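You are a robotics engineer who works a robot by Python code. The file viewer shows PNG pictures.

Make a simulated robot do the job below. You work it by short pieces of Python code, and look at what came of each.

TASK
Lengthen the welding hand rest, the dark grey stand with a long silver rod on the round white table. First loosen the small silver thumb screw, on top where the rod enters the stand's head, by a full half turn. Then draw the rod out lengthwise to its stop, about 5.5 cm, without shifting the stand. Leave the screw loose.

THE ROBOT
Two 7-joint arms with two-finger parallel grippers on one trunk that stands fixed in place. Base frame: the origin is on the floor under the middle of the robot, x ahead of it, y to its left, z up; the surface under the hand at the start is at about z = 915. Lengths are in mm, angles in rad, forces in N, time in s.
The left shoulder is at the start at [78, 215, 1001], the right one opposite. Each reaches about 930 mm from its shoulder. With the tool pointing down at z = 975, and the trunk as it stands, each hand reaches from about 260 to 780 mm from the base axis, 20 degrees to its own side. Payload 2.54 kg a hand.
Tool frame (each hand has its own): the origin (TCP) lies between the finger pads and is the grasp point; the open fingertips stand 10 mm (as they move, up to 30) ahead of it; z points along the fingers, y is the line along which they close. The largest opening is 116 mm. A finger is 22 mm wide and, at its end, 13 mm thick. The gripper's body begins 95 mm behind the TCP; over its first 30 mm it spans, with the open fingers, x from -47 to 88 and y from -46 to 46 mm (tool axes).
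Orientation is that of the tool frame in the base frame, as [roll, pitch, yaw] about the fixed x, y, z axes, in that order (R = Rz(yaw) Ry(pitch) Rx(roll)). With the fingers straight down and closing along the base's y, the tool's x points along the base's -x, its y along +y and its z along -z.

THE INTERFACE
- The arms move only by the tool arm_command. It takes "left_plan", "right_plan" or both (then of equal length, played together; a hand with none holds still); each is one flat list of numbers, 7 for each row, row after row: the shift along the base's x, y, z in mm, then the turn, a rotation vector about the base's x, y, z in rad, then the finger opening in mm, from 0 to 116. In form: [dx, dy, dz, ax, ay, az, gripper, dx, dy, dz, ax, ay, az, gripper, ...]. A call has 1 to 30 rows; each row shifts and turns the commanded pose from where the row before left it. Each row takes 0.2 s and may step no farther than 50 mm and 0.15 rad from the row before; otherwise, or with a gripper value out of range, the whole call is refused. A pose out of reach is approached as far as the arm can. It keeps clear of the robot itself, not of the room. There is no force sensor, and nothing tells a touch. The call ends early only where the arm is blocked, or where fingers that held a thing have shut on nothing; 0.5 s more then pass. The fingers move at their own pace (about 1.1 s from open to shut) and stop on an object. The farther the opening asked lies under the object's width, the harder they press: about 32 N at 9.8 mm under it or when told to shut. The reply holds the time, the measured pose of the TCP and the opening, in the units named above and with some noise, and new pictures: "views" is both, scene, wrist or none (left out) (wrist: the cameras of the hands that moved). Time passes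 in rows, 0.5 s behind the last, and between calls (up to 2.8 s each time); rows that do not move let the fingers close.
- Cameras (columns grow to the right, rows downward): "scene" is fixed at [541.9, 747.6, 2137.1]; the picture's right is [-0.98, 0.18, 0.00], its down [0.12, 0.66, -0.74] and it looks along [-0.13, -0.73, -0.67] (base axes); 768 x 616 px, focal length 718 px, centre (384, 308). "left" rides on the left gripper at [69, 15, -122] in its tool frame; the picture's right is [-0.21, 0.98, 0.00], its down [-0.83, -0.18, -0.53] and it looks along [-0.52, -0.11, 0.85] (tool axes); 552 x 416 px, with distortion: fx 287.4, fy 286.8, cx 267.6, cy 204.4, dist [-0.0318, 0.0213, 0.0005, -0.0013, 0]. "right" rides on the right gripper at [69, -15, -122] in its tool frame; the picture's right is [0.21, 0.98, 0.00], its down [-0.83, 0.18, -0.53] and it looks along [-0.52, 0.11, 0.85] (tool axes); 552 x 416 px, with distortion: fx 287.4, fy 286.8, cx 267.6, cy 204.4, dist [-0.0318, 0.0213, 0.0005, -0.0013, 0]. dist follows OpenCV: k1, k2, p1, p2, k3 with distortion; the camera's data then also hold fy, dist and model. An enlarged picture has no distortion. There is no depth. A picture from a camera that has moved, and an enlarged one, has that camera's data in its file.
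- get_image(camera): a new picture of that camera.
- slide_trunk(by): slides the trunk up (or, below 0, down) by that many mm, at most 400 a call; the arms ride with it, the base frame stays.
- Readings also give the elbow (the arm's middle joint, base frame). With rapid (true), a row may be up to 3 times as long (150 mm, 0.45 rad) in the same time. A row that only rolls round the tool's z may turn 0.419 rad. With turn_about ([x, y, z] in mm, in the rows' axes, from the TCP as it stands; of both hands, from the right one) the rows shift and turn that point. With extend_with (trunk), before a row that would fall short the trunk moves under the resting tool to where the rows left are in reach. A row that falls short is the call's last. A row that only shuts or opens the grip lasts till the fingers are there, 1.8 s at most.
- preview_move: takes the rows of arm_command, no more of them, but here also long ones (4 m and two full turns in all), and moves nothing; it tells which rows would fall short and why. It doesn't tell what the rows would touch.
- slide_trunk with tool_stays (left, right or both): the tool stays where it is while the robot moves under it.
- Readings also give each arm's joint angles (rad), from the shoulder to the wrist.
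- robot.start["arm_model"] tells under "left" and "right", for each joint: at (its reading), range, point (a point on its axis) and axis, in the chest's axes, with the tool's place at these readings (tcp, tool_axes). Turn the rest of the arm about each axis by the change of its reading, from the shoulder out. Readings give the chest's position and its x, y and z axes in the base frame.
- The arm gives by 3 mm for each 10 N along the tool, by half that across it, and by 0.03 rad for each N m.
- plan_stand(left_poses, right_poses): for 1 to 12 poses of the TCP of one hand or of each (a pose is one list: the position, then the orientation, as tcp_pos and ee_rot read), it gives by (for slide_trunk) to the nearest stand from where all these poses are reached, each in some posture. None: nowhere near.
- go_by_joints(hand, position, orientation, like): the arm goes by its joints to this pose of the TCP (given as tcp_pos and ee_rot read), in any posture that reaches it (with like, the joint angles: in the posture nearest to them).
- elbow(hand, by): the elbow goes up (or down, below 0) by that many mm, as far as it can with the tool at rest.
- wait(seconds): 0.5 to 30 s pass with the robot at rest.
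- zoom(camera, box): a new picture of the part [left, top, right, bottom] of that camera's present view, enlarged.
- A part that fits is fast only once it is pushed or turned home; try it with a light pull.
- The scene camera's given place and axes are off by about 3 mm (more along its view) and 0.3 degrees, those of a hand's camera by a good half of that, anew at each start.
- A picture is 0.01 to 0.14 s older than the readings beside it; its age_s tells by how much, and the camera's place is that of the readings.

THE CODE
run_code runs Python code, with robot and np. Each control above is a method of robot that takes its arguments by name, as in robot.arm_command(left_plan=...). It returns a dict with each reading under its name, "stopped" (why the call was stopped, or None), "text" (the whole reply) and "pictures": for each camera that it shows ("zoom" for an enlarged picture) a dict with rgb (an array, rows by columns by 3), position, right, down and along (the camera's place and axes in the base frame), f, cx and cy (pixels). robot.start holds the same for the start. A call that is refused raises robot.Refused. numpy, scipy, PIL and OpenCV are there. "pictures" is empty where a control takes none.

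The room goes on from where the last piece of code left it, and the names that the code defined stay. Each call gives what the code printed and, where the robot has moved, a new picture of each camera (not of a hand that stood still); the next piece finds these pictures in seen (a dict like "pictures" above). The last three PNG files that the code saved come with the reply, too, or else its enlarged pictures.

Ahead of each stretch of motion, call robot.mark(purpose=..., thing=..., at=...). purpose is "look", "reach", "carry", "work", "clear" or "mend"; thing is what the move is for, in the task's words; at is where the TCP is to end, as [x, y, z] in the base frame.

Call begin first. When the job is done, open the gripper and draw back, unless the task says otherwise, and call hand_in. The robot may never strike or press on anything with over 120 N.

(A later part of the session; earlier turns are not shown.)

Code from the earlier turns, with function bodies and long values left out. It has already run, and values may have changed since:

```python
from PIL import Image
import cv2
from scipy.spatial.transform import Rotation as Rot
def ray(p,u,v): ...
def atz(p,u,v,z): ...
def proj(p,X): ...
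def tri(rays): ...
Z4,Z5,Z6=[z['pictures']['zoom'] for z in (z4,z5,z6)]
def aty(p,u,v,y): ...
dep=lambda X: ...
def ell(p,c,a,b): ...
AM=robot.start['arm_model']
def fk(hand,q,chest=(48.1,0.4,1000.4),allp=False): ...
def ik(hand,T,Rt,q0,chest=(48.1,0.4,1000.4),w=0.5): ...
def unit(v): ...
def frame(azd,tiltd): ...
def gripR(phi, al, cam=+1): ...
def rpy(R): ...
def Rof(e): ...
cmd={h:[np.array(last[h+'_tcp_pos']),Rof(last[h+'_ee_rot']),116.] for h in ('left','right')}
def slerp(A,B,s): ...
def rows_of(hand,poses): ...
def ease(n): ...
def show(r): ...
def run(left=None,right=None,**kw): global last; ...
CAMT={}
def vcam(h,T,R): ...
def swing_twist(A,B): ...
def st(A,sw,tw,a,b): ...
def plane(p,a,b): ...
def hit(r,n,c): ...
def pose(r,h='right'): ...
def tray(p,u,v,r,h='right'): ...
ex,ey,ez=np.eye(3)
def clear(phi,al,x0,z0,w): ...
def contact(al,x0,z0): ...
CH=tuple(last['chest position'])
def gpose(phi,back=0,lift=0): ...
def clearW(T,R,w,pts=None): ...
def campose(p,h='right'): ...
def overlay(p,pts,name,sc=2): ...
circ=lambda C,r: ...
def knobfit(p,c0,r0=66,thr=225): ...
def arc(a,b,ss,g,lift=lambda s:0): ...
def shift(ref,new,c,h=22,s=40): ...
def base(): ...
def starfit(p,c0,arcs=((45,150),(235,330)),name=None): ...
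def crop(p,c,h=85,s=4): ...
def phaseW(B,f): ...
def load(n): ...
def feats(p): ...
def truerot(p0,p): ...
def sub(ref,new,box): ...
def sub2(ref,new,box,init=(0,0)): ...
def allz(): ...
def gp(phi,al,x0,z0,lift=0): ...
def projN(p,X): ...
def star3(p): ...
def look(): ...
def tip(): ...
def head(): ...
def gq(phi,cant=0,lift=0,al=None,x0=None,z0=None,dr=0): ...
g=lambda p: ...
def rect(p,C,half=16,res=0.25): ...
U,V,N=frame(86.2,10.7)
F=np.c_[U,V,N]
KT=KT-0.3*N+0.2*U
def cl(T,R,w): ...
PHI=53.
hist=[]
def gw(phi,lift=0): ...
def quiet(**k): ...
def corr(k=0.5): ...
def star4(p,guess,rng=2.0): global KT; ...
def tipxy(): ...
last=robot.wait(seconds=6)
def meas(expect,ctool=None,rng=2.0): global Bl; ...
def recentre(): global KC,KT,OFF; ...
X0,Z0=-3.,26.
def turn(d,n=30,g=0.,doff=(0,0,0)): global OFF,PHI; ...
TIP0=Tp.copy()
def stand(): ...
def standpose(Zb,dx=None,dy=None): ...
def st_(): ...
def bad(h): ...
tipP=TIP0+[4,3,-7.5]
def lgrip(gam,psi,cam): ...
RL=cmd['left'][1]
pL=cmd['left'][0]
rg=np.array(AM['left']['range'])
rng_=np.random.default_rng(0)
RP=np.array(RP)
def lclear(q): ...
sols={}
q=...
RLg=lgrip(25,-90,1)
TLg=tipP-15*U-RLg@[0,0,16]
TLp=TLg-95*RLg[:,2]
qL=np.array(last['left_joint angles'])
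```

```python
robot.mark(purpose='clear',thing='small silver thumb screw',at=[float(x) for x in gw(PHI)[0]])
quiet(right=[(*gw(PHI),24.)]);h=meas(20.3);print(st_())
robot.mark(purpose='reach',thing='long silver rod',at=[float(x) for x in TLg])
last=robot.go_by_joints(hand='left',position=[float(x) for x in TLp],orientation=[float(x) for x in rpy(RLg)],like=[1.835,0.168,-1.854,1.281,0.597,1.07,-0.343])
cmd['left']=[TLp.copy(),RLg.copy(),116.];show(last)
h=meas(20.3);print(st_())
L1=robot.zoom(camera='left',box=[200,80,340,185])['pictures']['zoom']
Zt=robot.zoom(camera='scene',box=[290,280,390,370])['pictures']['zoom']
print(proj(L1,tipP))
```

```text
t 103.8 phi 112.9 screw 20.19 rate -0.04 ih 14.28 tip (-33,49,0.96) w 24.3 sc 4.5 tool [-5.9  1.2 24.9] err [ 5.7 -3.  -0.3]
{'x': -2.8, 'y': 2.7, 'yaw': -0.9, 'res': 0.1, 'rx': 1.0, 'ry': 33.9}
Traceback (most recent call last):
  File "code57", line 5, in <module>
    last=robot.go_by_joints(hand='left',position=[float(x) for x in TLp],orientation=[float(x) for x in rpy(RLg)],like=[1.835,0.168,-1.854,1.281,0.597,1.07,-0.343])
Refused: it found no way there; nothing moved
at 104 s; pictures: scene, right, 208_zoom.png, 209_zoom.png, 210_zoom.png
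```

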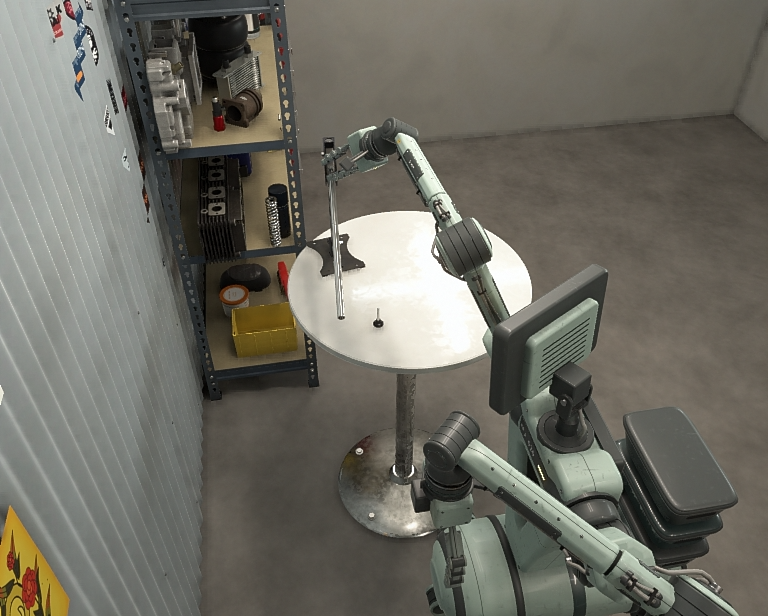

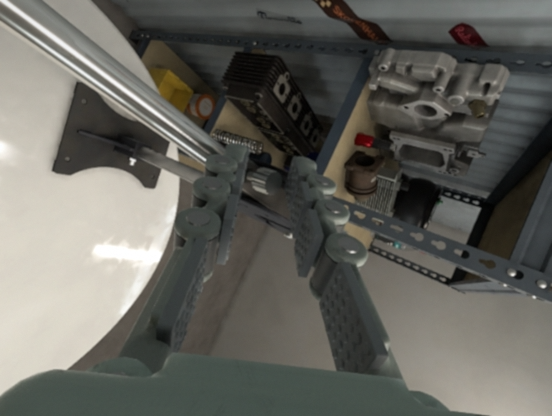

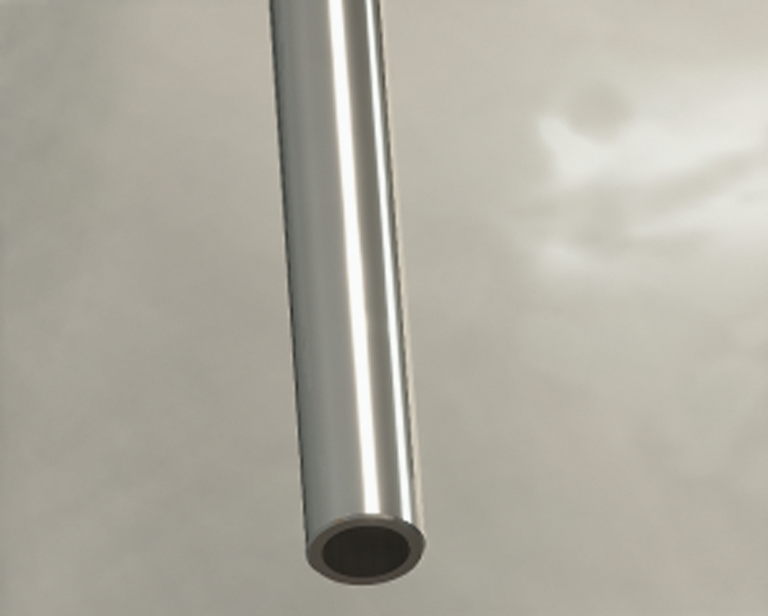

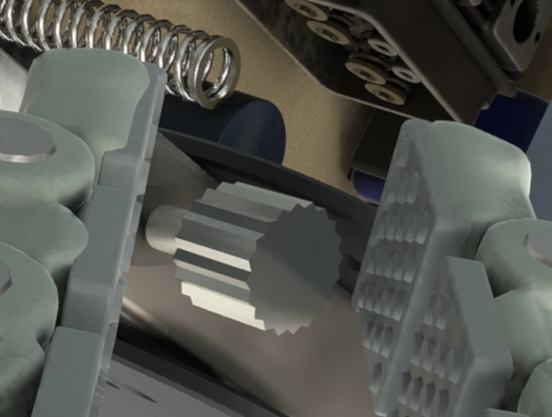

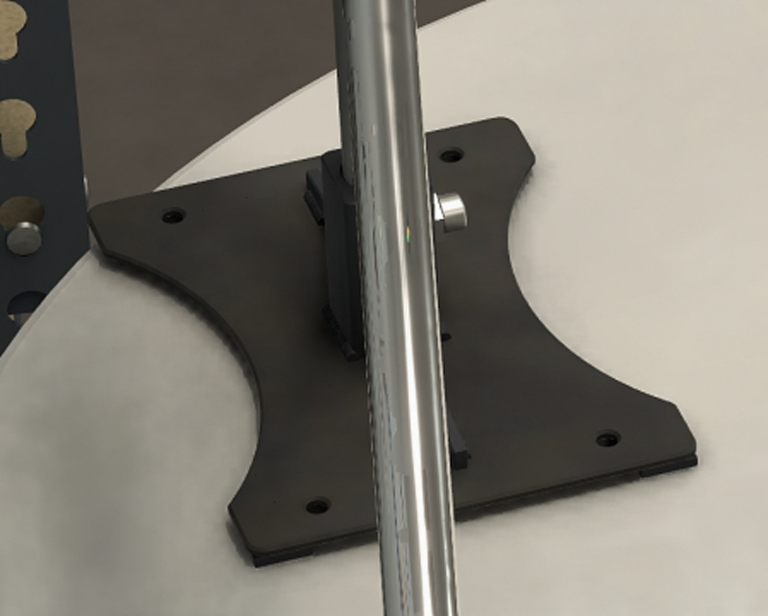

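```python
q1,e=ik('left',TLp,RLg,np.array([2.0,0.1,-1.9,1.5,0.6,0.7,-0.3]),CH)
robot.mark(purpose='reach',thing='long silver rod',at=[float(x) for x in TLg])
for s in(0.93,0.85,0.75,0.65,0.55):
    qs=qL+(q1-qL)*s;T,R=fk('left',qs,CH);R=Rot.from_matrix(R).as_matrix()
    try:
        last=robot.go_by_joints(hand='left',position=[float(x) for x in T],orientation=[float(x) for x in rpy(R)],like=[float(x) for x in qs])
        cmd['left']=[T.copy(),R.copy(),116.];print('moved',s);show(last);break
    except robot.Refused as ex: print(s,ex)
h=meas(20.3);print(st_())
Image.fromarray(g(Bl)).save('o1.png')
```

```text
0.93 it found no way there; nothing moved
0.85 it found no way there; nothing moved
0.75 it found no way there; nothing moved
0.65 it found no way there; nothing moved
0.55 it found no way there; nothing moved
t 103.8 phi 112.9 screw 20.20 rate 0.86 ih 14.29 tip (-33,49,0.96) w 24.3 sc 4.4 tool [-5.9  1.2 24.9] err [ 5.7 -3.  -0.3]
{'x': -2.8, 'y': 2.7, 'yaw': -0.9, 'res': 0.1, 'rx': 1.0, 'ry': 33.9}
at 104 s; pictures: scene, o1.png
```

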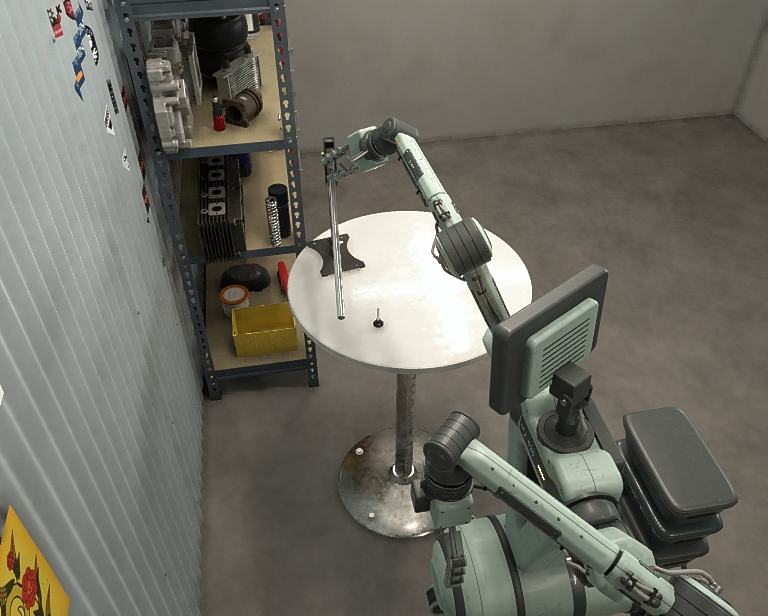

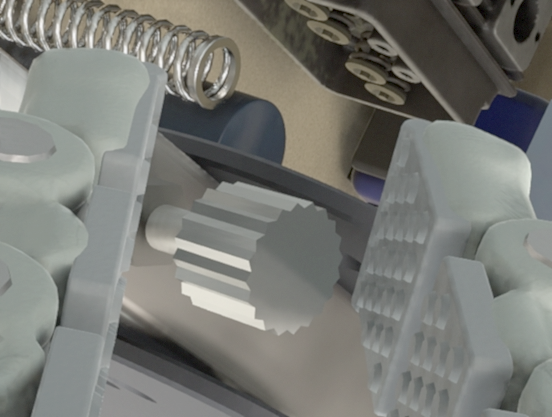

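```python
def fkp(q):
    T,R=fk('left',q,CH);return T,Rot.from_matrix(R).as_matrix()
for seed in([2.0,0.1,-1.9,1.5,0.6,0.7,-0.3],[1.64,0.1,-1.5,1.5,0.19,0.7,-0.11]):
    q1,e=ik('left',TLp,RLg,np.array(seed),CH)
    path=[(*fkp(qL+(q1-qL)*s),45.) for s in ease(22)]
    r=np.array(rows_of('left',path)).reshape(-1,7);print(np.linalg.norm(r[:,:3],axis=1).max(),np.linalg.norm(r[:,3:6],axis=1).max())
    pv=robot.preview_move(left_plan=rows_of('left',path));print(pv['text'],[k for k in pv])
```

```text
64.07819962433263 0.26211692044588397
left hand would fall short: row 17, 18, 19, 20, 21, 22 (row 17: joint 1, 2 at its end (1 is at the shoulder); short by 12.0 mm and 0.035 rad; another posture of the arm reaches the last pose; with extend_with the robot looks for a place from which the rows are in reach) ['stopped', 'text', 'left hand would fall short', 'pictures']
67.03563175856036 0.2591470754697409
left hand would fall short: row 18, 19, 20, 21, 22 (row 18: joint 1, 2 at its end (1 is at the shoulder); short by 44.0 mm and 0.122 rad; another posture of the arm reaches the last pose; with extend_with the robot looks for a place from which the rows are in reach) ['stopped', 'text', 'left hand would fall short', 'pictures']
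at 104 s; pictures: scene
```

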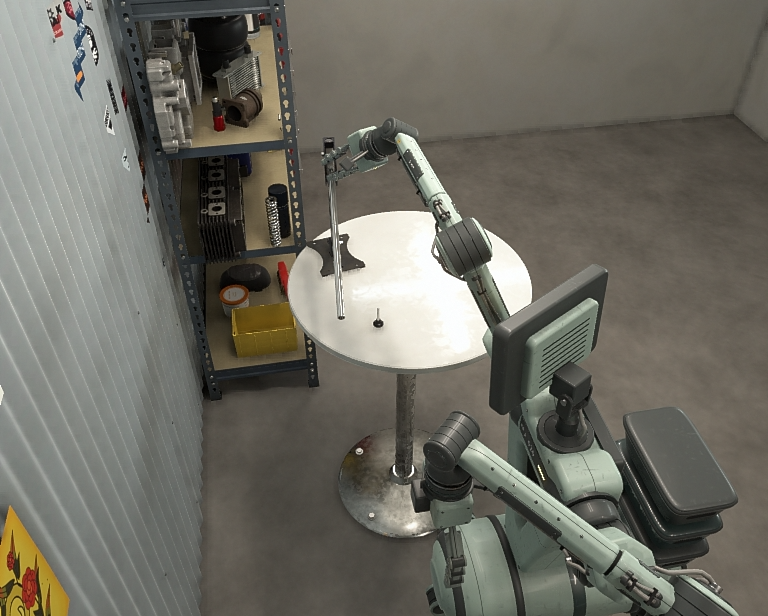

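```python
cands=[]
for gam,psi in((25,-90),(25,-60),(25,-120),(15,-90),(20,-45),(25,-150),(20,180),(10,0)):
  for cam in(1,-1):
    R=lgrip(gam,psi,cam);Tg_=tipP-15*U-R@[0,0,16];T=Tg_-95*R[:,2]
    for s1 in([1.2,0.1,-1.0],[1.6,0.1,-1.5],[2.0,0.1,-1.9],[0.8,0,-0.7]):
      for w in([0,0.8,-2.5],[0,0.8,0],[-2.5,-0.8,0],[-2.5,-0.8,-2.5]):
        q,e=ik('left',T,R,np.r_[s1,1.4,w],CH)
        if e>0.5: continue
        qg,e=ik('left',Tg_,R,q,CH)
        if e>0.5: continue
        m=min(np.min(qg-rg[:,0]),np.min(rg[:,1]-qg),np.min(q-rg[:,0]),np.min(rg[:,1]-q))
        off=0;zmin=1e9;dev=0;Ln=0;Rp=RL
        for s in np.linspace(0,1,12):
            Ts,Rs_=fkp(qL+(q-qL)*s);off=max(off,np.linalg.norm(np.cross(Ts-pL,unit(T-pL))));zmin=min(zmin,Ts[2])
            Ln+=Rot.from_matrix(Rs_@Rp.T).magnitude();Rp=Rs_
        cands.append(dict(k=(gam,psi,cam),q=q,T=T,R=R,m=m,off=off,sink=min(T[2],pL[2])-zmin,Ln=Ln,cl=lclear(qg),q6=qg[5]))
good=sorted([c for c in cands if c['m']>0.15 and c['off']<190 and c['sink']<40],key=lambda c:c['Ln'])
for c in good[:25]: print(c['k'],c['q'].round(2),'m %.2f off %.0f sink %.0f rot %.2f clear %.0f q6 %.2f'%(c['m'],c['off'],c['sink'],c['Ln'],c['cl'],c['q6']))
```

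```text
(10, 0, 1) [ 1.64  0.44 -1.37  1.89 -0.69  0.25 -0.73] m 0.59 off 184 sink 8 rot 2.94 clear 12 q6 0.14
(10, 0, 1) [ 1.67  0.45 -1.4   1.89 -0.57  0.24 -0.83] m 0.59 off 176 sink -0 rot 2.95 clear 12 q6 0.13
(25, -150, -1) [ 1.28  0.22 -1.43  1.53  0.49  0.75 -2.77] m 0.21 off 178 sink -0 rot 3.02 clear 70 q6 0.61
(20, 180, -1) [ 0.98  0.24 -1.15  1.82  0.15  0.31 -2.13] m 0.41 off 187 sink 3 rot 3.21 clear 68 q6 0.21
(10, 0, 1) [ 1.86  0.46 -1.62  1.89  0.35  0.21 -1.64] m 0.59 off 144 sink 0 rot 3.24 clear 12 q6 0.12
(20, 180, -1) [ 1.    0.25 -1.17  1.82  0.26  0.31 -2.22] m 0.41 off 181 sink 0 rot 3.25 clear 68 q6 0.21
(10, 0, 1) [ 1.88  0.46 -1.64  1.89  0.43  0.22 -1.71] m 0.59 off 145 sink 0 rot 3.28 clear 12 q6 0.12
(20, 180, -1) [ 1.04  0.27 -1.22  1.82  0.41  0.33 -2.34] m 0.42 off 177 sink 0 rot 3.31 clear 68 q6 0.22
(10, 0, 1) [ 1.91  0.46 -1.67  1.89  0.54  0.23 -1.81] m 0.59 off 148 sink 0 rot 3.34 clear 12 q6 0.13
(20, 180, -1) [ 1.1   0.29 -1.27  1.82  0.59  0.35 -2.49] m 0.44 off 173 sink 0 rot 3.38 clear 68 q6 0.24
(10, 0, 1) [ 1.94  0.45 -1.71  1.89  0.67  0.25 -1.92] m 0.59 off 151 sink 0 rot 3.40 clear 12 q6 0.14
(20, -45, 1) [ 1.7   0.33 -1.39  1.54 -0.26  0.7  -0.37] m 0.52 off 177 sink -0 rot 3.57 clear 44 q6 0.56
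(20, -45, 1) [ 1.79  0.34 -1.52  1.54 -0.05  0.68 -0.52] m 0.52 off 165 sink -0 rot 3.63 clear 44 q6 0.55
(20, -45, 1) [ 1.9   0.34 -1.67  1.54  0.18  0.69 -0.69] m 0.52 off 154 sink 0 rot 3.70 clear 44 q6 0.56
(20, -45, 1) [ 1.98  0.33 -1.77  1.54  0.34  0.71 -0.8 ] m 0.52 off 147 sink 0 rot 3.76 clear 44 q6 0.57
(25, -60, 1) [ 1.69  0.24 -1.41  1.35 -0.14  0.91 -0.26] m 0.46 off 188 sink 4 rot 3.83 clear 53 q6 0.76
(20, -45, 1) [ 2.08  0.3  -1.9   1.54  0.55  0.75 -0.94] m 0.50 off 140 sink 0 rot 3.84 clear 44 q6 0.62
(25, -60, 1) [ 1.8   0.24 -1.58  1.35  0.08  0.91 -0.4 ] m 0.46 off 175 sink -0 rot 3.89 clear 53 q6 0.76
(25, -60, 1) [ 1.82  0.24 -1.61  1.35  0.12  0.91 -0.42] m 0.46 off 173 sink 0 rot 3.90 clear 53 q6 0.76
(20, -45, 1) [ 2.17  0.26 -2.03  1.54  0.73  0.81 -1.05] m 0.47 off 134 sink 0 rot 3.93 clear 44 q6 0.68
(25, -60, 1) [ 1.9   0.24 -1.73  1.35  0.29  0.93 -0.53] m 0.46 off 163 sink 0 rot 3.95 clear 53 q6 0.78
(25, -60, 1) [ 2.02  0.21 -1.9   1.35  0.51  0.97 -0.66] m 0.44 off 151 sink 0 rot 4.02 clear 53 q6 0.82
(25, -60, 1) [ 2.11  0.17 -2.05  1.35  0.69  1.03 -0.76] m 0.40 off 142 sink 0 rot 4.10 clear 53 q6 0.88
(15, -90, 1) [ 1.42  0.3  -1.27  1.57 -0.19  0.66  0.14] m 0.49 off 188 sink 1 rot 4.23 clear 59 q6 0.53
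(15, -90, 1) [ 1.53  0.32 -1.4   1.57  0.05  0.65 -0.03] m 0.51 off 173 sink -0 rot 4.27 clear 59 q6 0.52
at 104 s; pictures: none, as the robot has not moved
```

```python
tries=[((20,-45,1),[1.79,0.34,-1.52,1.54,-0.05,0.68,-0.52]),((25,-60,1),[1.82,0.24,-1.61,1.35,0.12,0.91,-0.42]),((25,-150,-1),[1.28,0.22,-1.43,1.53,0.49,0.75,-2.77]),((20,-45,1),None),((25,-60,1),None),((25,-90,1),None),((25,-150,-1),None),((25,-90,-1),None)]
LK=None
for k,like in tries:
    R=lgrip(*k);Tg_=tipP-15*U-R@[0,0,16];T=Tg_-95*R[:,2]
    robot.mark(purpose='reach',thing='long silver rod',at=[float(x) for x in Tg_])
    try:
        last=robot.go_by_joints(hand='left',position=[float(x) for x in T],orientation=[float(x) for x in rpy(R)],**({'like':like} if like else {}))
        cmd['left']=[T.copy(),R.copy(),116.];LK=k;RLg=R;print('moved',k,like);show(last);break
    except robot.Refused as ex: print(k,ex)
if LK:
    h=meas(20.3);print(st_())
    L1=robot.zoom(camera='left',box=[200,80,340,185])['pictures']['zoom']
    Zt=robot.zoom(camera='scene',box=[290,280,390,370])['pictures']['zoom']
    print(proj(L1,tipP))
```

```text
(20, -45, 1) it found no way there; nothing moved
(25, -60, 1) it found no way there; nothing moved
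(25, -150, -1) it found no way there; nothing moved
(20, -45, 1) it found no way there; nothing moved
(25, -60, 1) it found no way there; nothing moved
(25, -90, 1) it found no way there; nothing moved
(25, -150, -1) it found no way there; nothing moved
(25, -90, -1) it found no way there; nothing moved
at 104 s; pictures: scene
```

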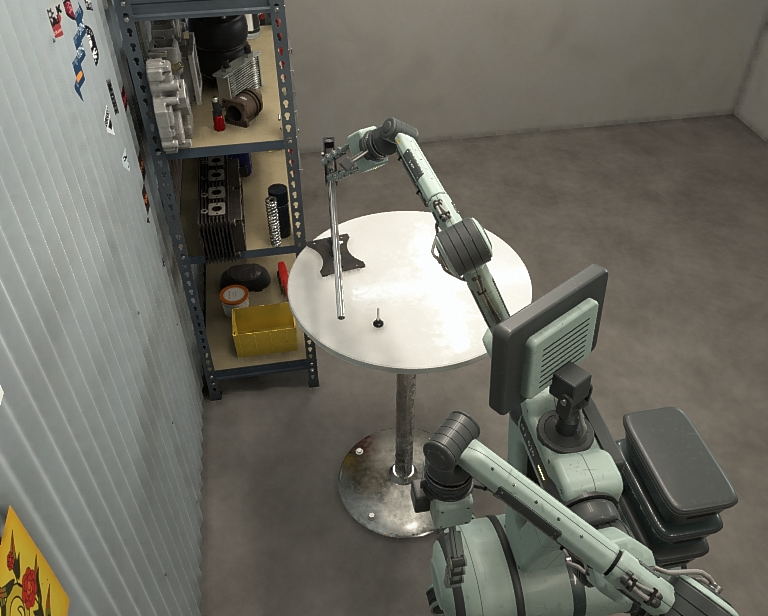

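```python
LK=(20,-45,1);RLg=lgrip(*LK);TLg=tipP-15*U-RLg@[0,0,16];TLp=TLg-95*RLg[:,2]
q1,e=ik('left',TLp,RLg,np.array([1.79,0.34,-1.52,1.54,-0.05,0.68,-0.52]),CH)
robot.mark(purpose='reach',thing='long silver rod',at=[float(x) for x in TLg])
def leg(ss):
    global last
    for s in ss:
        qs=qL+(q1-qL)*s;T,R=fkp(qs)
        try:
            last=robot.go_by_joints(hand='left',position=[float(x) for x in T],orientation=[float(x) for x in rpy(R)],like=[float(x) for x in qs])
            cmd['left']=[T.copy(),R.copy(),116.];print('moved',s,qs);show(last);return s
        except robot.Refused as ex: print(s,ex)
s_=leg((0.6,0.5,0.45,0.4,0.33))
```

```text
0.6 it found no way there; nothing moved
moved 0.5 [ 0.836  1.363 -0.33   1.678 -0.318  1.252 -1.425]
time 105.8
stopped None
right [391.2, -694.5, 1274.3] [2.245, -0.152, 0.602] w 24.3 q [2.721, -0.037, 1.635, 1.48, 1.016, 0.948, -2.159] elb [221.6, -220.3, 1371.8]
   err [ 3.956  2.661 -0.748] [-0.013 -0.008  0.007]
left [486.2, 287.2, 1176.2] [-1.625, -1.154, -2.907] w 116.1 q [-0.031, 1.96, 0.044, 1.677, 0.375, 1.269, -2.012] elb [102.3, 536.7, 1186.6]
   err [0.763 0.531 0.704] [-0.001  0.003 -0.   ]
chest [47.4, -1.1, 1050.2]
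at 106 s; pictures: scene, left
```

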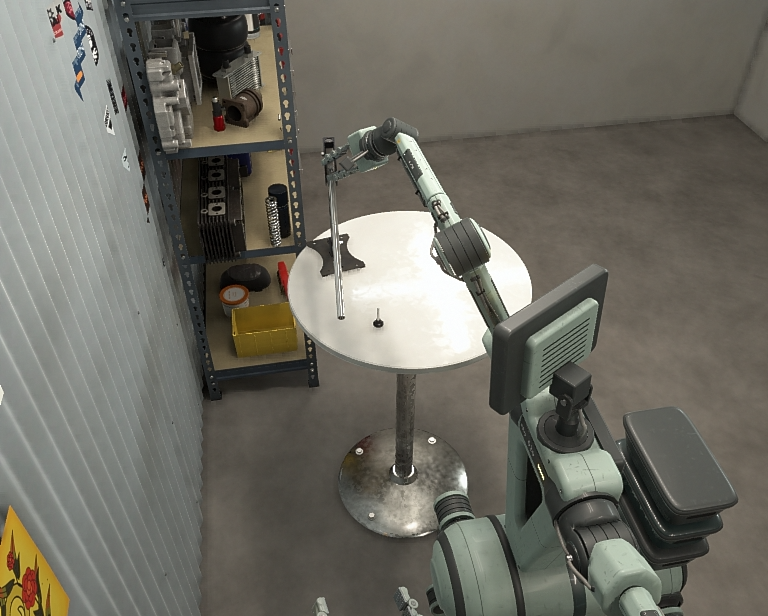

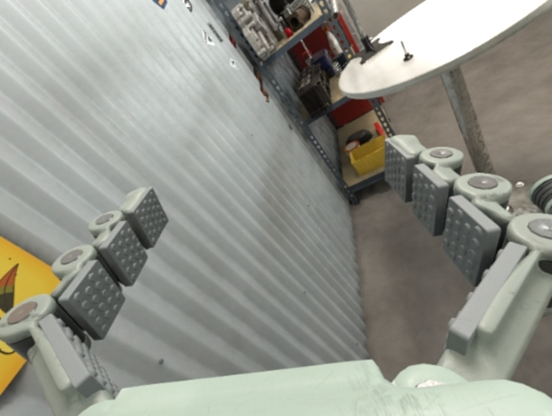

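```python
qn=np.array(last['left_joint angles']);done=False
for d in([0,0,0],[10,40,-40],[15,50,-80],[15,60,-120],[15,70,-160],[15,70,-200]):
    T=TLp+d
    qo,eo=ik('left',T,RLg,np.array([-1.1,2.5,1.4,1.8,0,0.7,-0.5]),CH)
    q,e=ik('left',T,RLg,np.array([2.1,0.3,-2.0,1.6,0.6,0.8,-0.9]),CH)
    print(T.round(),'old branch err %.0f'%eo,q.round(2),round(e,1))
    if eo<10: continue
    try:
        last=robot.go_by_joints(hand='left',position=[float(x) for x in T],orientation=[float(x) for x in rpy(RLg)],like=[float(x) for x in q])
        cmd['left']=[T.copy(),RLg.copy(),116.];print('moved');show(last);done=True;break
    except robot.Refused as ex: print(ex)
```

```text
[ 467. -221. 1158.] old branch err 78 [ 2.11  0.29 -1.94  1.54  0.6   0.77 -0.97] 0.0
it found no way there; nothing moved
[ 477. -181. 1118.] old branch err 51 [ 2.05  0.38 -1.98  1.61  0.57  0.81 -1.04] 0.0
it found no way there; nothing moved
[ 482. -171. 1078.] old branch err 50 [ 1.98  0.4  -2.    1.62  0.54  0.81 -1.1 ] 0.0
moved
time 110.7
stopped None
right [391.2, -694.5, 1274.4] [2.245, -0.152, 0.602] w 24.3 q [2.721, -0.037, 1.635, 1.48, 1.016, 0.948, -2.159] elb [220.8, -219.4, 1370.4]
   err [ 3.956  2.661 -0.648] [-0.013 -0.008  0.007]
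left [482.5, -170.0, 1078.4] [1.663, -0.797, -0.379] w 116.1 q [1.955, 0.412, -1.967, 1.618, 0.496, 0.799, -1.072] elb [386.6, 338.5, 1169.3]
   err [0.514 0.963 0.072] [ 0.002  0.001 -0.002]
chest [47.5, -1.0, 1050.0]
at 111 s; pictures: scene, left
```

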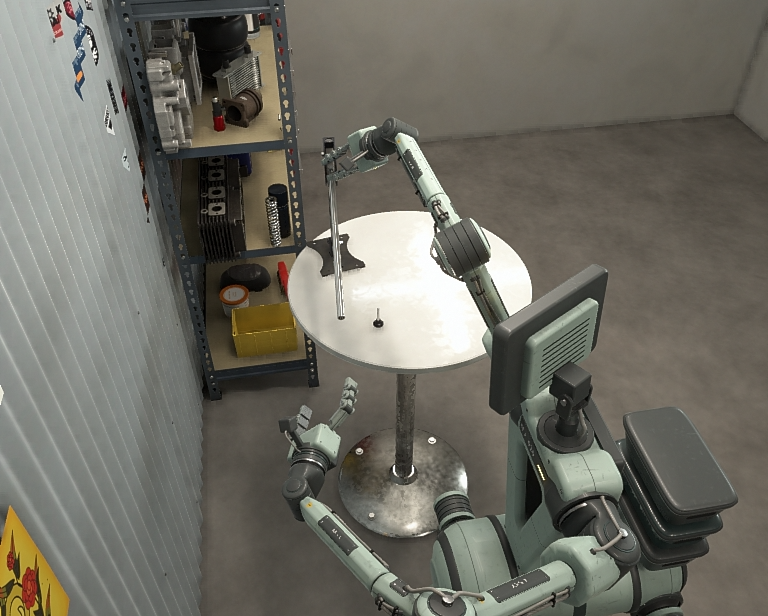

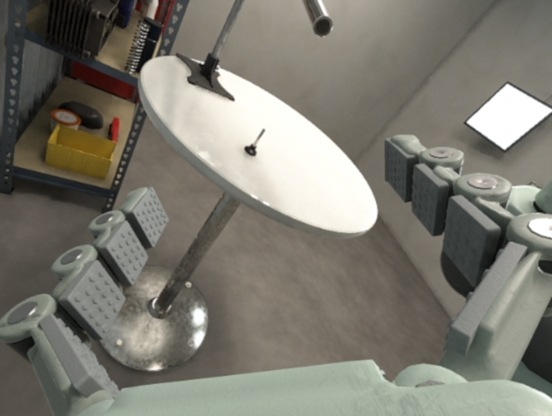

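```python
L1=robot.zoom(camera='left',box=[285,0,365,60])['pictures']['zoom']
dx,dy,mx=tipxy()
tipP,res=tri([ray(seen['left'],323,25),ray(Z6,399+dx,502+dy)]);print(tipP,res)
RLg=lgrip(25,-90,1);TLg=tipP-15*U-RLg@[0,0,16];TLp=TLg-50*RLg[:,2]
p0,R0_,_=cmd['left'];ctrl=TLp-45*RLg[:,2]
path=[((1-s)**2*p0+2*s*(1-s)*ctrl+s*s*TLp,slerp(R0_,RLg,s),38.) for s in ease(8)]
pv=robot.preview_move(left_plan=rows_of('left',path+[(TLg,RLg,38.),(TLg+65*U,RLg,38.)]));print(pv['text'])
if np.linalg.norm(tipP-[434,-311.7,1148.5])<12 and 'every row' in pv['text']:
    robot.mark(purpose='reach',thing='long silver rod',at=[float(x) for x in TLg])
    run(left=path)
    L2=robot.zoom(camera='left',box=[215,90,335,180])['pictures']['zoom'];print(proj(L2,tipP))
    Image.fromarray(L1['rgb']).save('o1.png');Image.fromarray(L2['rgb']).save('o2.png')
```

```text
[ 435.908 -311.494 1151.369] [0.9359818774654327, 0.9359818774655091]
every row is in reach
time 112.8
stopped None
right [391.1, -694.3, 1274.5] [2.245, -0.152, 0.602] w 24.3 q [2.721, -0.037, 1.635, 1.48, 1.016, 0.948, -2.159] elb [220.8, -219.4, 1370.4]
   err [ 3.856  2.861 -0.548] [-0.013 -0.008  0.007]
left [467.4, -268.7, 1142.9] [1.403, -0.081, -0.497] w 38.1 q [1.922, 0.073, -1.939, 1.274, 0.761, 1.052, -0.419] elb [412.7, 220.2, 1165.3]
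   err [ 0.742  0.703 -0.148] [ 0.    -0.003 -0.001]
chest [47.5, -0.9, 1050.2]
[251.35  331.827]
at 113 s; pictures: scene, left, o1.png, o2.png
```

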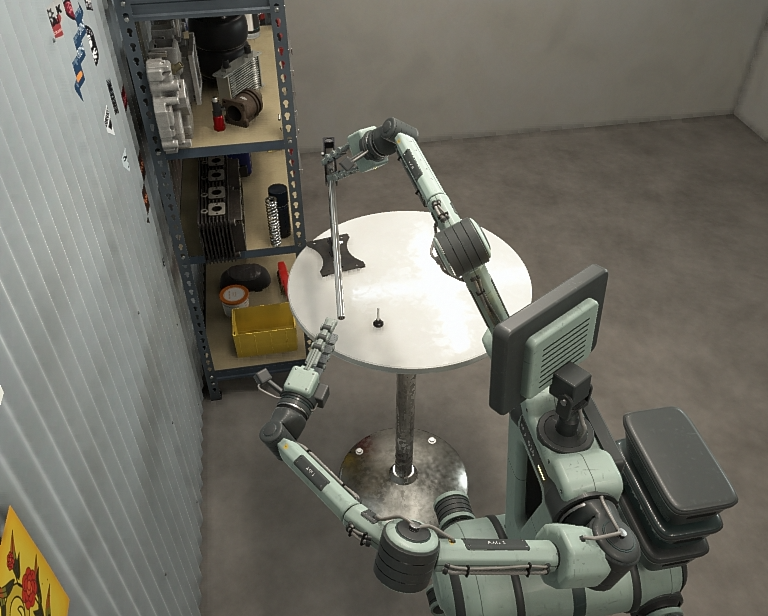

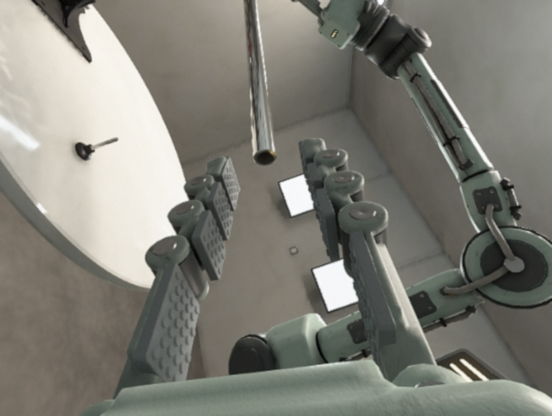

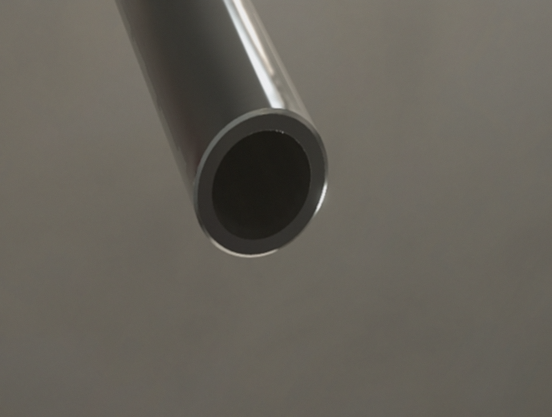

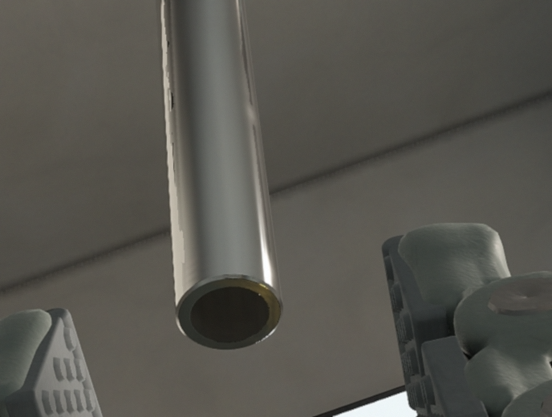

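```python
tp2,res=tri([ray(L1,261,183),ray(L2,229,313)]);print(tp2,res,tri([ray(L2,229,313),ray(Z6,399+dx,502+dy)]))
Tm,Rm=campose(L2,'left');print(Tm-cmd['left'][0])
def lray(p,u,v):
    Tm,Rm=campose(p,'left');o,d=ray(p,u,v);return Rm.T@(o-Tm),Rm.T@d
a=hit(lray(L2,67,309),ez,28.5);b=hit(lray(L2,383,240),ez,28.5);print(a,b)
YL=(a[1]+b[1])/2
tp3=tri([ray(L1,261,183),ray(L2,229,313),ray(Z6,399+dx,502+dy)])[0]
ct=Rm.T@(hit(ray(L2,229,313),unit(L2['along']),unit(L2['along'])@tp3)-Tm);print('tip in tool',ct,'dia',108/L2['f']*((tp3-L2['position'])@L2['along']))
want=np.array([0,YL,16])+RLg.T@(15*U)
TLg=cmd['left'][0]+RLg@(ct-want);print(TLg-cmd['left'][0])
p0=cmd['left'][0].copy()
run(left=[(p0+(TLg-p0)*s,RLg,26.) for s in(0.3,0.65,0.9,1)])
L3=robot.zoom(camera='left',box=[205,100,345,205])['pictures']['zoom']
print(tipxy())
Image.fromarray(cv2.resize(g(L3),None,fx=2,fy=2,interpolation=cv2.INTER_CUBIC)).save('o1.png')
Zt=robot.zoom(camera='scene',box=[300,280,380,360])['pictures']['zoom'];Image.fromarray(Zt['rgb']).save('o2.png')
```

```text
[ 432.882 -318.572 1150.287] [0.8453112191876184, 0.8453112191878056] (array([ 435.396, -315.272, 1148.591]), [1.2092445562793896, 1.209244556279283])
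[-0.194  0.301 -0.039]
[ 12.217 -19.228  28.5  ] [12.621 20.052 28.5  ]
tip in tool [-3.905 -2.631 55.904] dia 15.69956248520847
[-23.621 -47.759   6.204]
time 113.9
stopped None
right [391.2, -694.5, 1274.3] [2.245, -0.152, 0.602] w 24.3 q [2.721, -0.037, 1.635, 1.48, 1.016, 0.946, -2.159] elb [220.8, -219.4, 1370.4]
   err [ 3.956  2.661 -0.748] [-0.013 -0.008  0.007]
left [442.6, -316.4, 1149.1] [1.403, -0.081, -0.497] w 26.2 q [1.913, -0.021, -1.888, 1.248, 0.77, 0.969, -0.424] elb [405.6, 189.3, 1163.1]
   err [-0.438  0.761 -0.151] [ 0.    -0.003 -0.001]
chest [47.5, -1.1, 1050.2]
(-96, -75, 0.5622180104255676)
at 114 s; pictures: scene, left, o1.png, o2.png
```

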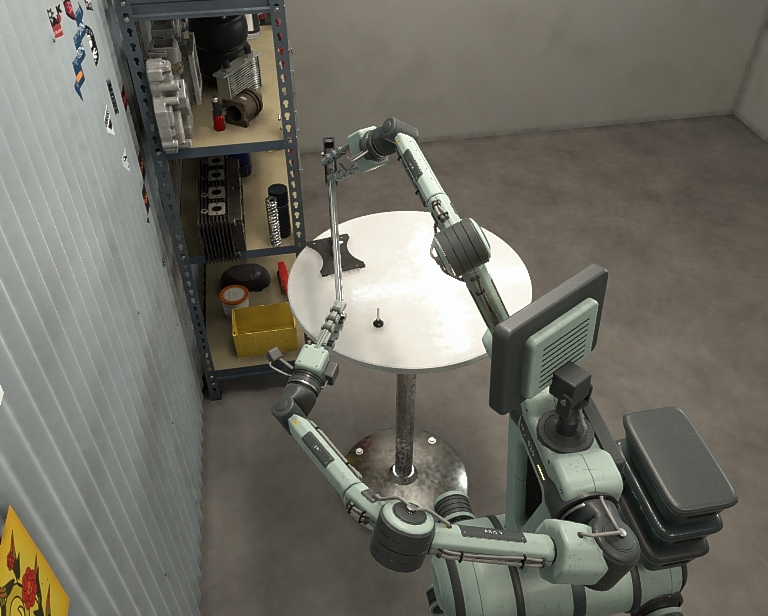

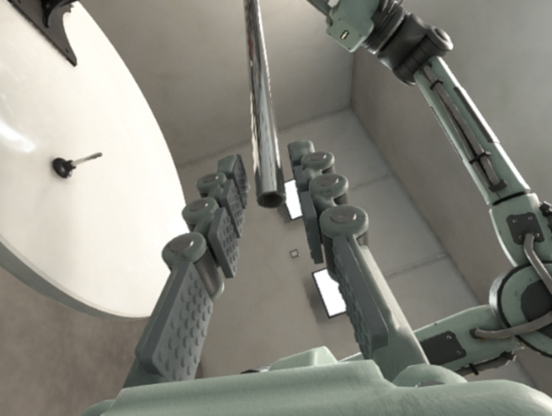

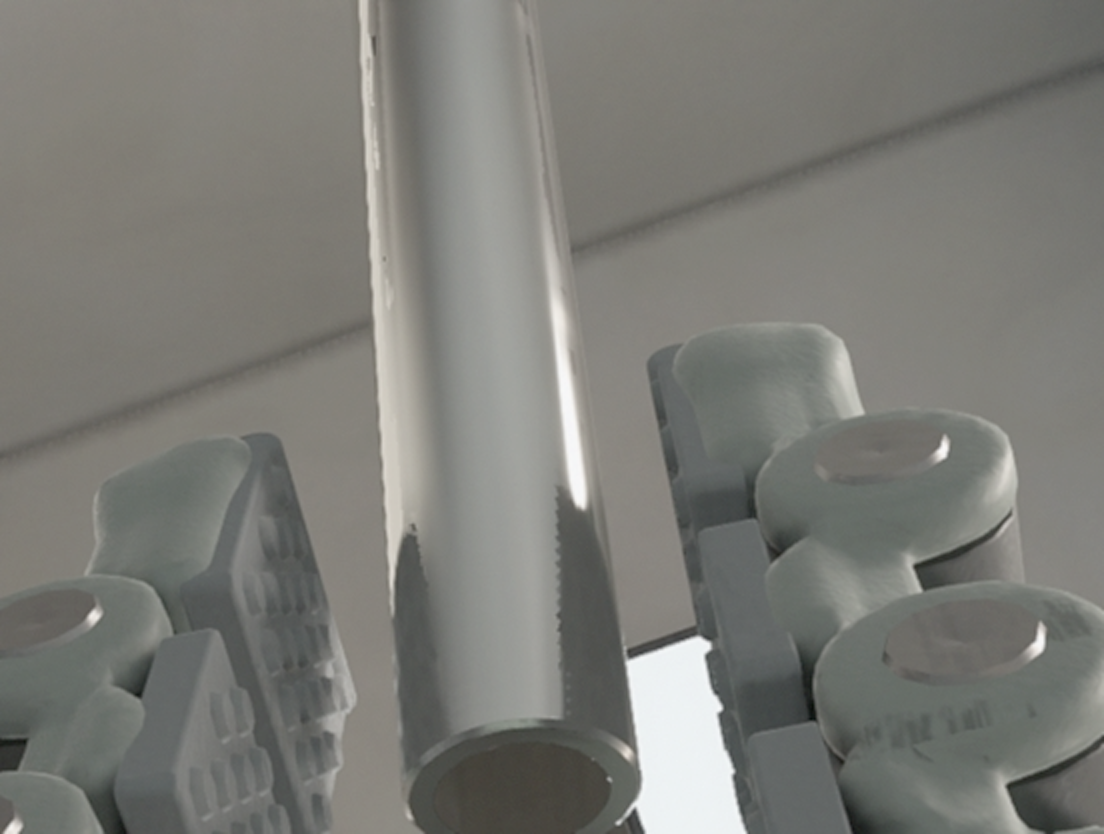

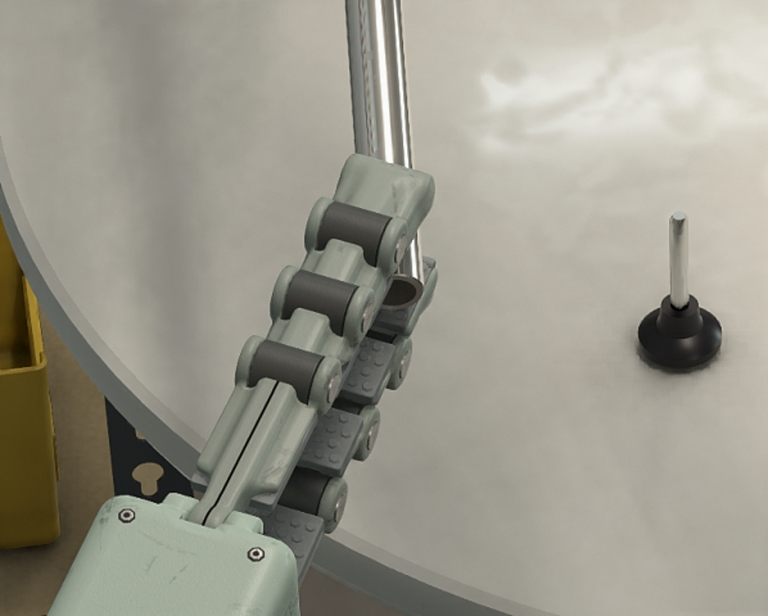

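```python
def run(left=None,right=None,**kw):
    global last
    a={};new={}
    for hd,P in(('left',left),('right',right)):
        if not P: continue
        p,R,_=cmd[hd];out=[]
        for p2,R2,g2 in P:
            d=np.round(p2-p,1);w=np.round(Rot.from_matrix(R2@R.T).as_rotvec(),4)
            out+=list(d)+list(w)+[g2];p=p+d;R=Rot.from_rotvec(w).as_matrix()@R
        a[hd+'_plan']=[float(x) for x in out];new[hd]=[p,R,g2]
    last=robot.arm_command(**a,**kw);cmd.update(new);show(last);return last
o,d_=lray(L3,262,395);dep_=15.7*L3['f']/118;ct=o+d_*dep_/(d_@CAMT['left']['along']);print('tip in tool',ct,YL)
def meas(expect,ctool=None,rng=2.0):
    global Bl
    sp=standpose(robot.zoom(camera='scene',box=[300,222,370,282])['pictures']['zoom']) or hist[-1].get('sp')
    Bl=robot.zoom(camera='right',box=[220,135,320,210])['pictures']['zoom']
    Tm,Rm=campose(Bl);ph=(np.degrees(np.arctan2(Rm[:,1]@V,Rm[:,1]@U)))%360-90
    guess=Tm+Rm@(hist[-1]['c'] if ctool is None else ctool)+5.6*N
    C,p,r,s=star4(Bl,guess,rng)
    C=Bl['position']+(C-Bl['position'])*6.63/r
    rel=p+0.3-sp['yaw'];rel+=18*round((expect-rel)/18)
    c=Rm.T@(C-5.6*N-Tm);h=dict(t=last['time'],phi=ph,rel=rel,c=c,C=C,sc=s,ih=(p-ph)%18,sp=sp,B=Bl)
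    h['rate']=(rel-hist[-1]['rel'])/max(0.5,h['t']-hist[-1]['t']);hist.append(h)
    print('t %.0f phi %.1f screw %.1f rate %.2f ih %.1f w %.1f sc %.1f'%(h['t'],ph,rel,h['rate'],h['ih'],last['right_width'],s),'tool',c.round(1),'err',(F.T@(Tm-cmd['right'][0])).round(1),'stand',sp['x'],sp['y'],sp['yaw'],'L',(F.T@(np.array(last['left_tcp_pos'])-cmd['left'][0])).round(1))
    return h
h=meas(20.3);recentre();cmd['right'][1]=campose(Bl)[1];PHI=h['phi']
TLg=cmd['left'][0]+RLg@[0,ct[1]-YL,0]
robot.mark(purpose='reach',thing='long silver rod',at=[float(x) for x in TLg])
run(left=[(TLg,RLg,26.),(TLg,RLg,12.)],right=[(*gw(PHI),24.)]*2)
h=meas(20.3,[X0,0.65,Z0],2.6)
L4=robot.zoom(camera='left',box=[205,120,345,225])['pictures']['zoom']
```

```text
tip in tool [-6.981  0.596  5.75 ] 0.41199491145977696
t 114 phi 112.9 screw 20.4 rate 0.02 ih 14.3 w 24.3 sc 4.3 tool [-5.8  1.1 24.8] err [ 5.5 -2.9 -0.4] stand -2.8 2.7 -0.9 L [ 0.7  0.5 -0. ]
time 114.8
stopped None
right [388.0, -695.2, 1273.0] [2.261, -0.153, 0.592] w 24.3 q [2.716, -0.033, 1.627, 1.47, 1.004, 0.962, -2.143] elb [223.6, -221.4, 1366.6]
   err [ 0.287 -2.109 -1.349] [ 0.001  0.    -0.003]
left [442.6, -315.9, 1149.2] [1.403, -0.081, -0.497] w 15.6 q [1.913, -0.019, -1.888, 1.25, 0.77, 0.967, -0.424] elb [405.6, 189.3, 1163.1]
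   err [-0.438  1.261 -0.251] [ 0.    -0.003 -0.001]
chest [47.5, -1.0, 1050.2]
t 115 phi 112.7 screw 20.4 rate -0.05 ih 14.5 w 24.3 sc 4.5 tool [-2.7  1.6 26.5] err [ 0.4  0.4 -0.9] stand -2.8 2.7 -0.9 L [ 1.3  0.5 -0. ]
at 115 s; pictures: scene, right, left, 255_zoom.png, 256_zoom.png, 257_zoom.png
```

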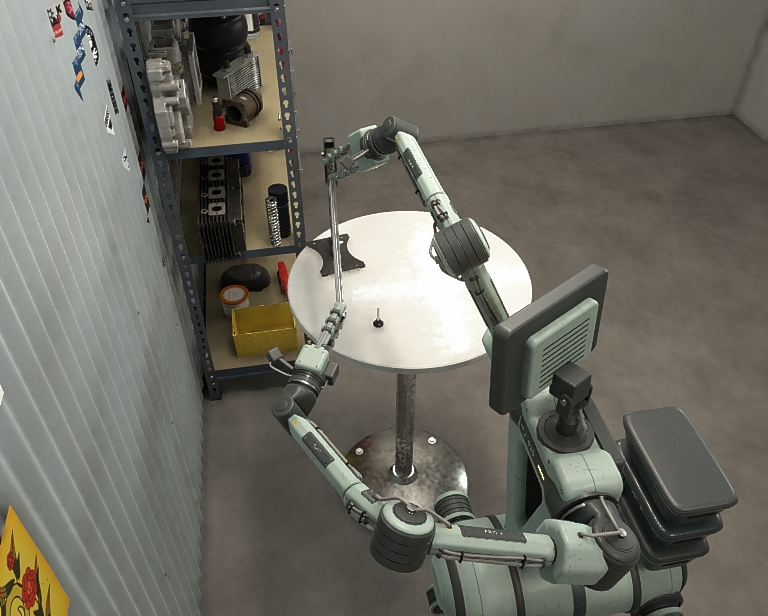

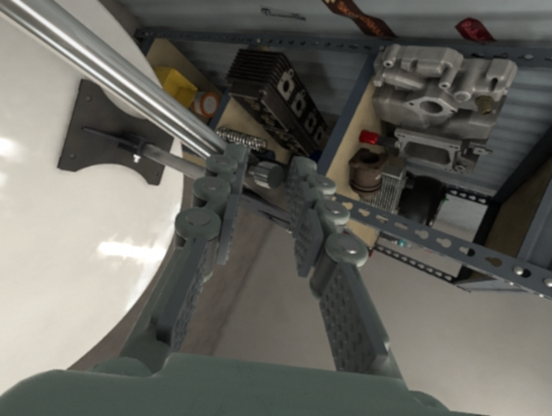

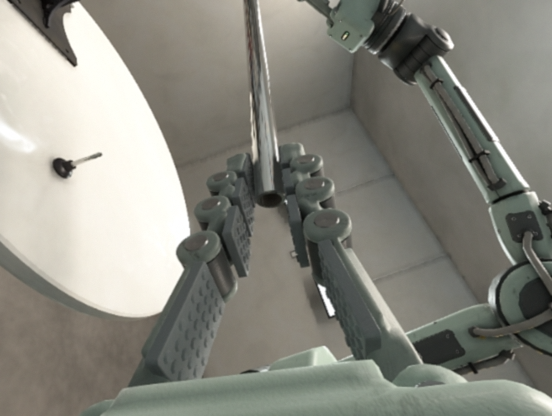

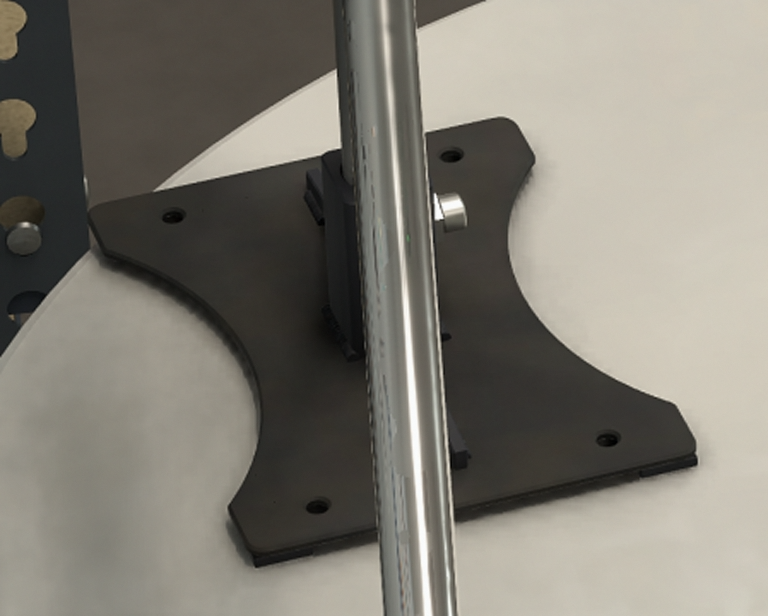

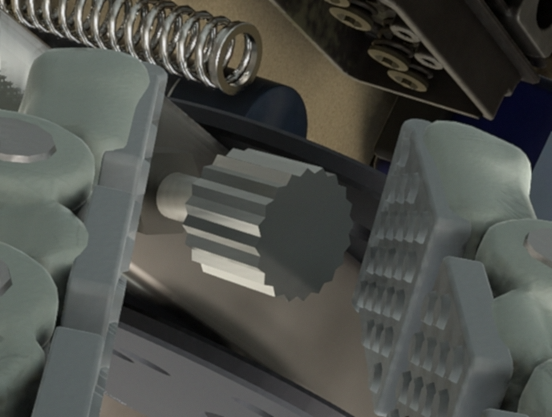

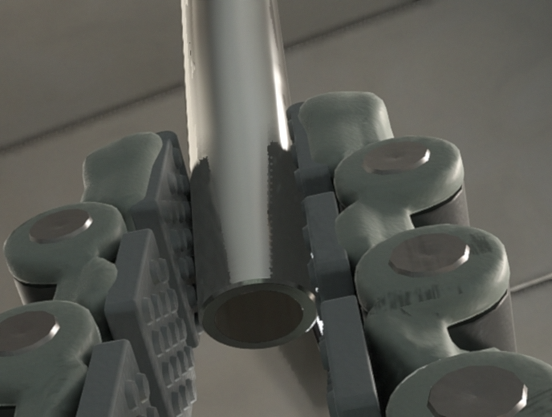

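```python
def grip():
    # take up the last offset across the pads, then shut
    global X0,Z0
    h=hist[-1];recentre()
    X0=float(np.clip(h['c'][0],-4,-2));Z0=float(np.clip(h['c'][2],25.5,26.5))
    robot.mark(purpose='work',thing='small silver thumb screw',at=[float(x) for x in gw(158)[0]])
    quiet(right=[(*gw(PHI),24.),(*gw(PHI),0.)]);return meas(h['rel'])
def bad(h): return h['c'][0]<-7.5 or h['c'][0]>3 or h['c'][2]>28 or np.hypot(h['sp']['x'],h['sp']['y'])>6 or last['right_width']<16.5 or h['rate']>0.65 or last['stopped']
grip()
for i in range(5):
    h=turn(3.4)
    if bad(h): break
Image.fromarray(g(Bl)).save('o1.png')
```

```text
t 116 phi 112.7 screw 20.4 rate 0.03 ih 14.5 w 17.6 sc 4.2 tool [-2.9  0.7 27.1] err [ 0.6 -0.1  1.4] stand -2.8 2.7 -0.9 L [ 1.2  0.5 -0.1]
t 122 phi 116.4 screw 21.3 rate 0.14 ih 11.7 w 17.2 sc 4.1 tool [-3.2  0.7 27.1] err [-1.2 -0.3 -0.1] stand -2.8 2.7 -0.9 L [ 1.2  0.5 -0. ]
t 128 phi 119.7 screw 22.3 rate 0.18 ih 9.5 w 17.2 sc 3.6 tool [-3.2  0.7 26.8] err [-0.1  0.2 -0.2] stand -2.8 2.6 -0.8 L [ 1.2  0.4 -0.1]
t 134 phi 123.1 screw 22.7 rate 0.07 ih 6.5 w 17.2 sc 3.6 tool [-3.3  0.7 26.9] err [-0.4 -0.5  1.4] stand -2.8 2.6 -0.9 L [ 1.2  0.4 -0.1]
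t 141 phi 126.1 screw 24.0 rate 0.19 ih 4.6 w 17.2 sc 3.5 tool [-3.   0.6 26.1] err [-1.7 -0.9  0.8] stand -2.8 2.5 -0.9 L [ 1.2  0.4 -0. ]
t 147 phi 129.3 screw 25.4 rate 0.23 ih 2.9 w 17.2 sc 3.5 tool [-3.2  0.7 26.5] err [-1.4 -0.9  0.8] stand -2.8 2.5 -0.9 L [ 1.1  0.4 -0.2]
at 147 s; pictures: scene, right, o1.png
```

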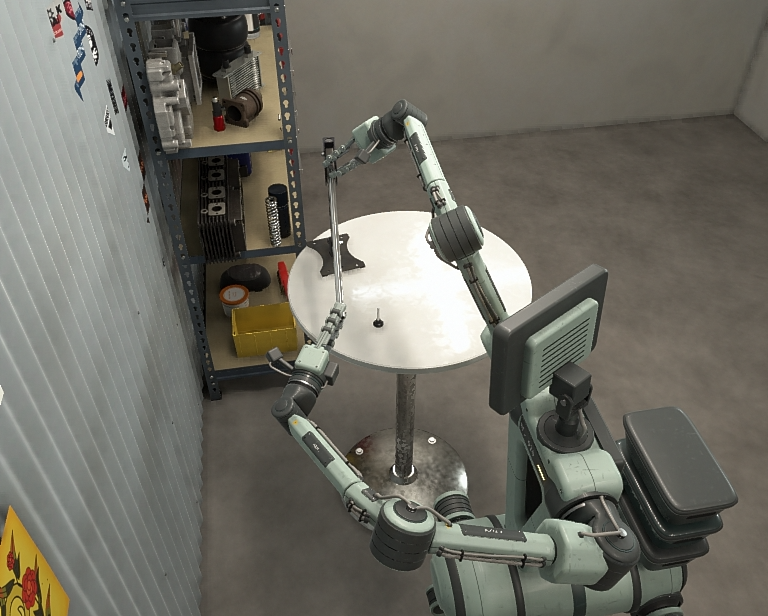

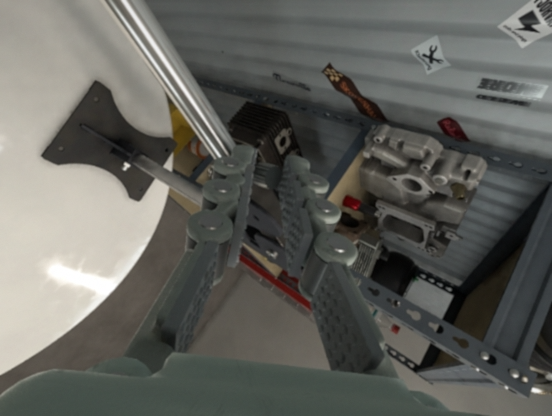

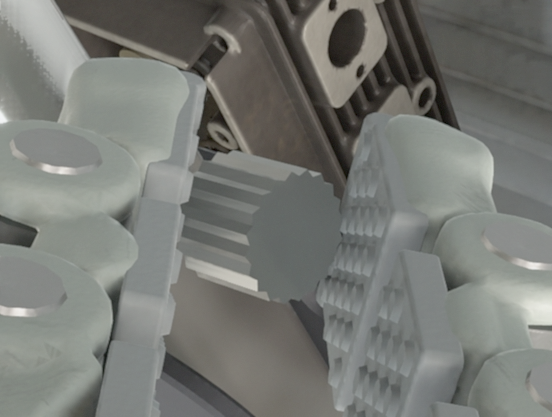

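```python
for d in (8,10,12):
    h=turn(d)
    if bad(h): break
show(last)
Zh=head()
Image.fromarray(g(Bl)).save('o1.png');Image.fromarray(Zh['rgb']).save('o2.png')
```

```text
t 153 phi 137.0 screw 28.2 rate 0.47 ih 16.0 w 16.6 sc 3.6 tool [-3.   0.6 26.2] err [ 0.4 -1.   0.4] stand -2.8 2.4 -0.9 L [ 1.1  0.4 -0.2]
t 159 phi 147.1 screw 32.9 rate 0.76 ih 10.6 w 17.0 sc 3.0 tool [-2.5  0.6 26.1] err [-0.9 -1.   0.4] stand -2.8 2.4 -0.8 L [ 1.1  0.4 -0.2]
time 159.0
stopped None
right [382.3, -704.7, 1275.7] [2.354, -0.093, 1.176] w 17.0 q [2.801, 0.26, 1.592, 1.122, 1.07, 1.428, -2.613] elb [191.4, -327.2, 1365.0]
   err [ 0.4   -2.332 -0.234] [ 0.005 -0.    -0.008]
left [442.7, -316.1, 1149.1] [1.402, -0.082, -0.498] w 15.6 q [1.922, -0.023, -1.901, 1.248, 0.789, 0.974, -0.433] elb [407.6, 190.2, 1164.9]
   err [-0.338  1.061 -0.351] [-0.001 -0.003 -0.002]
chest [48.5, -0.5, 1049.5]
head px (0.24mm) [-4.2  -2.78  0.11] None
at 159 s; pictures: scene, right, o1.png, o2.png
```

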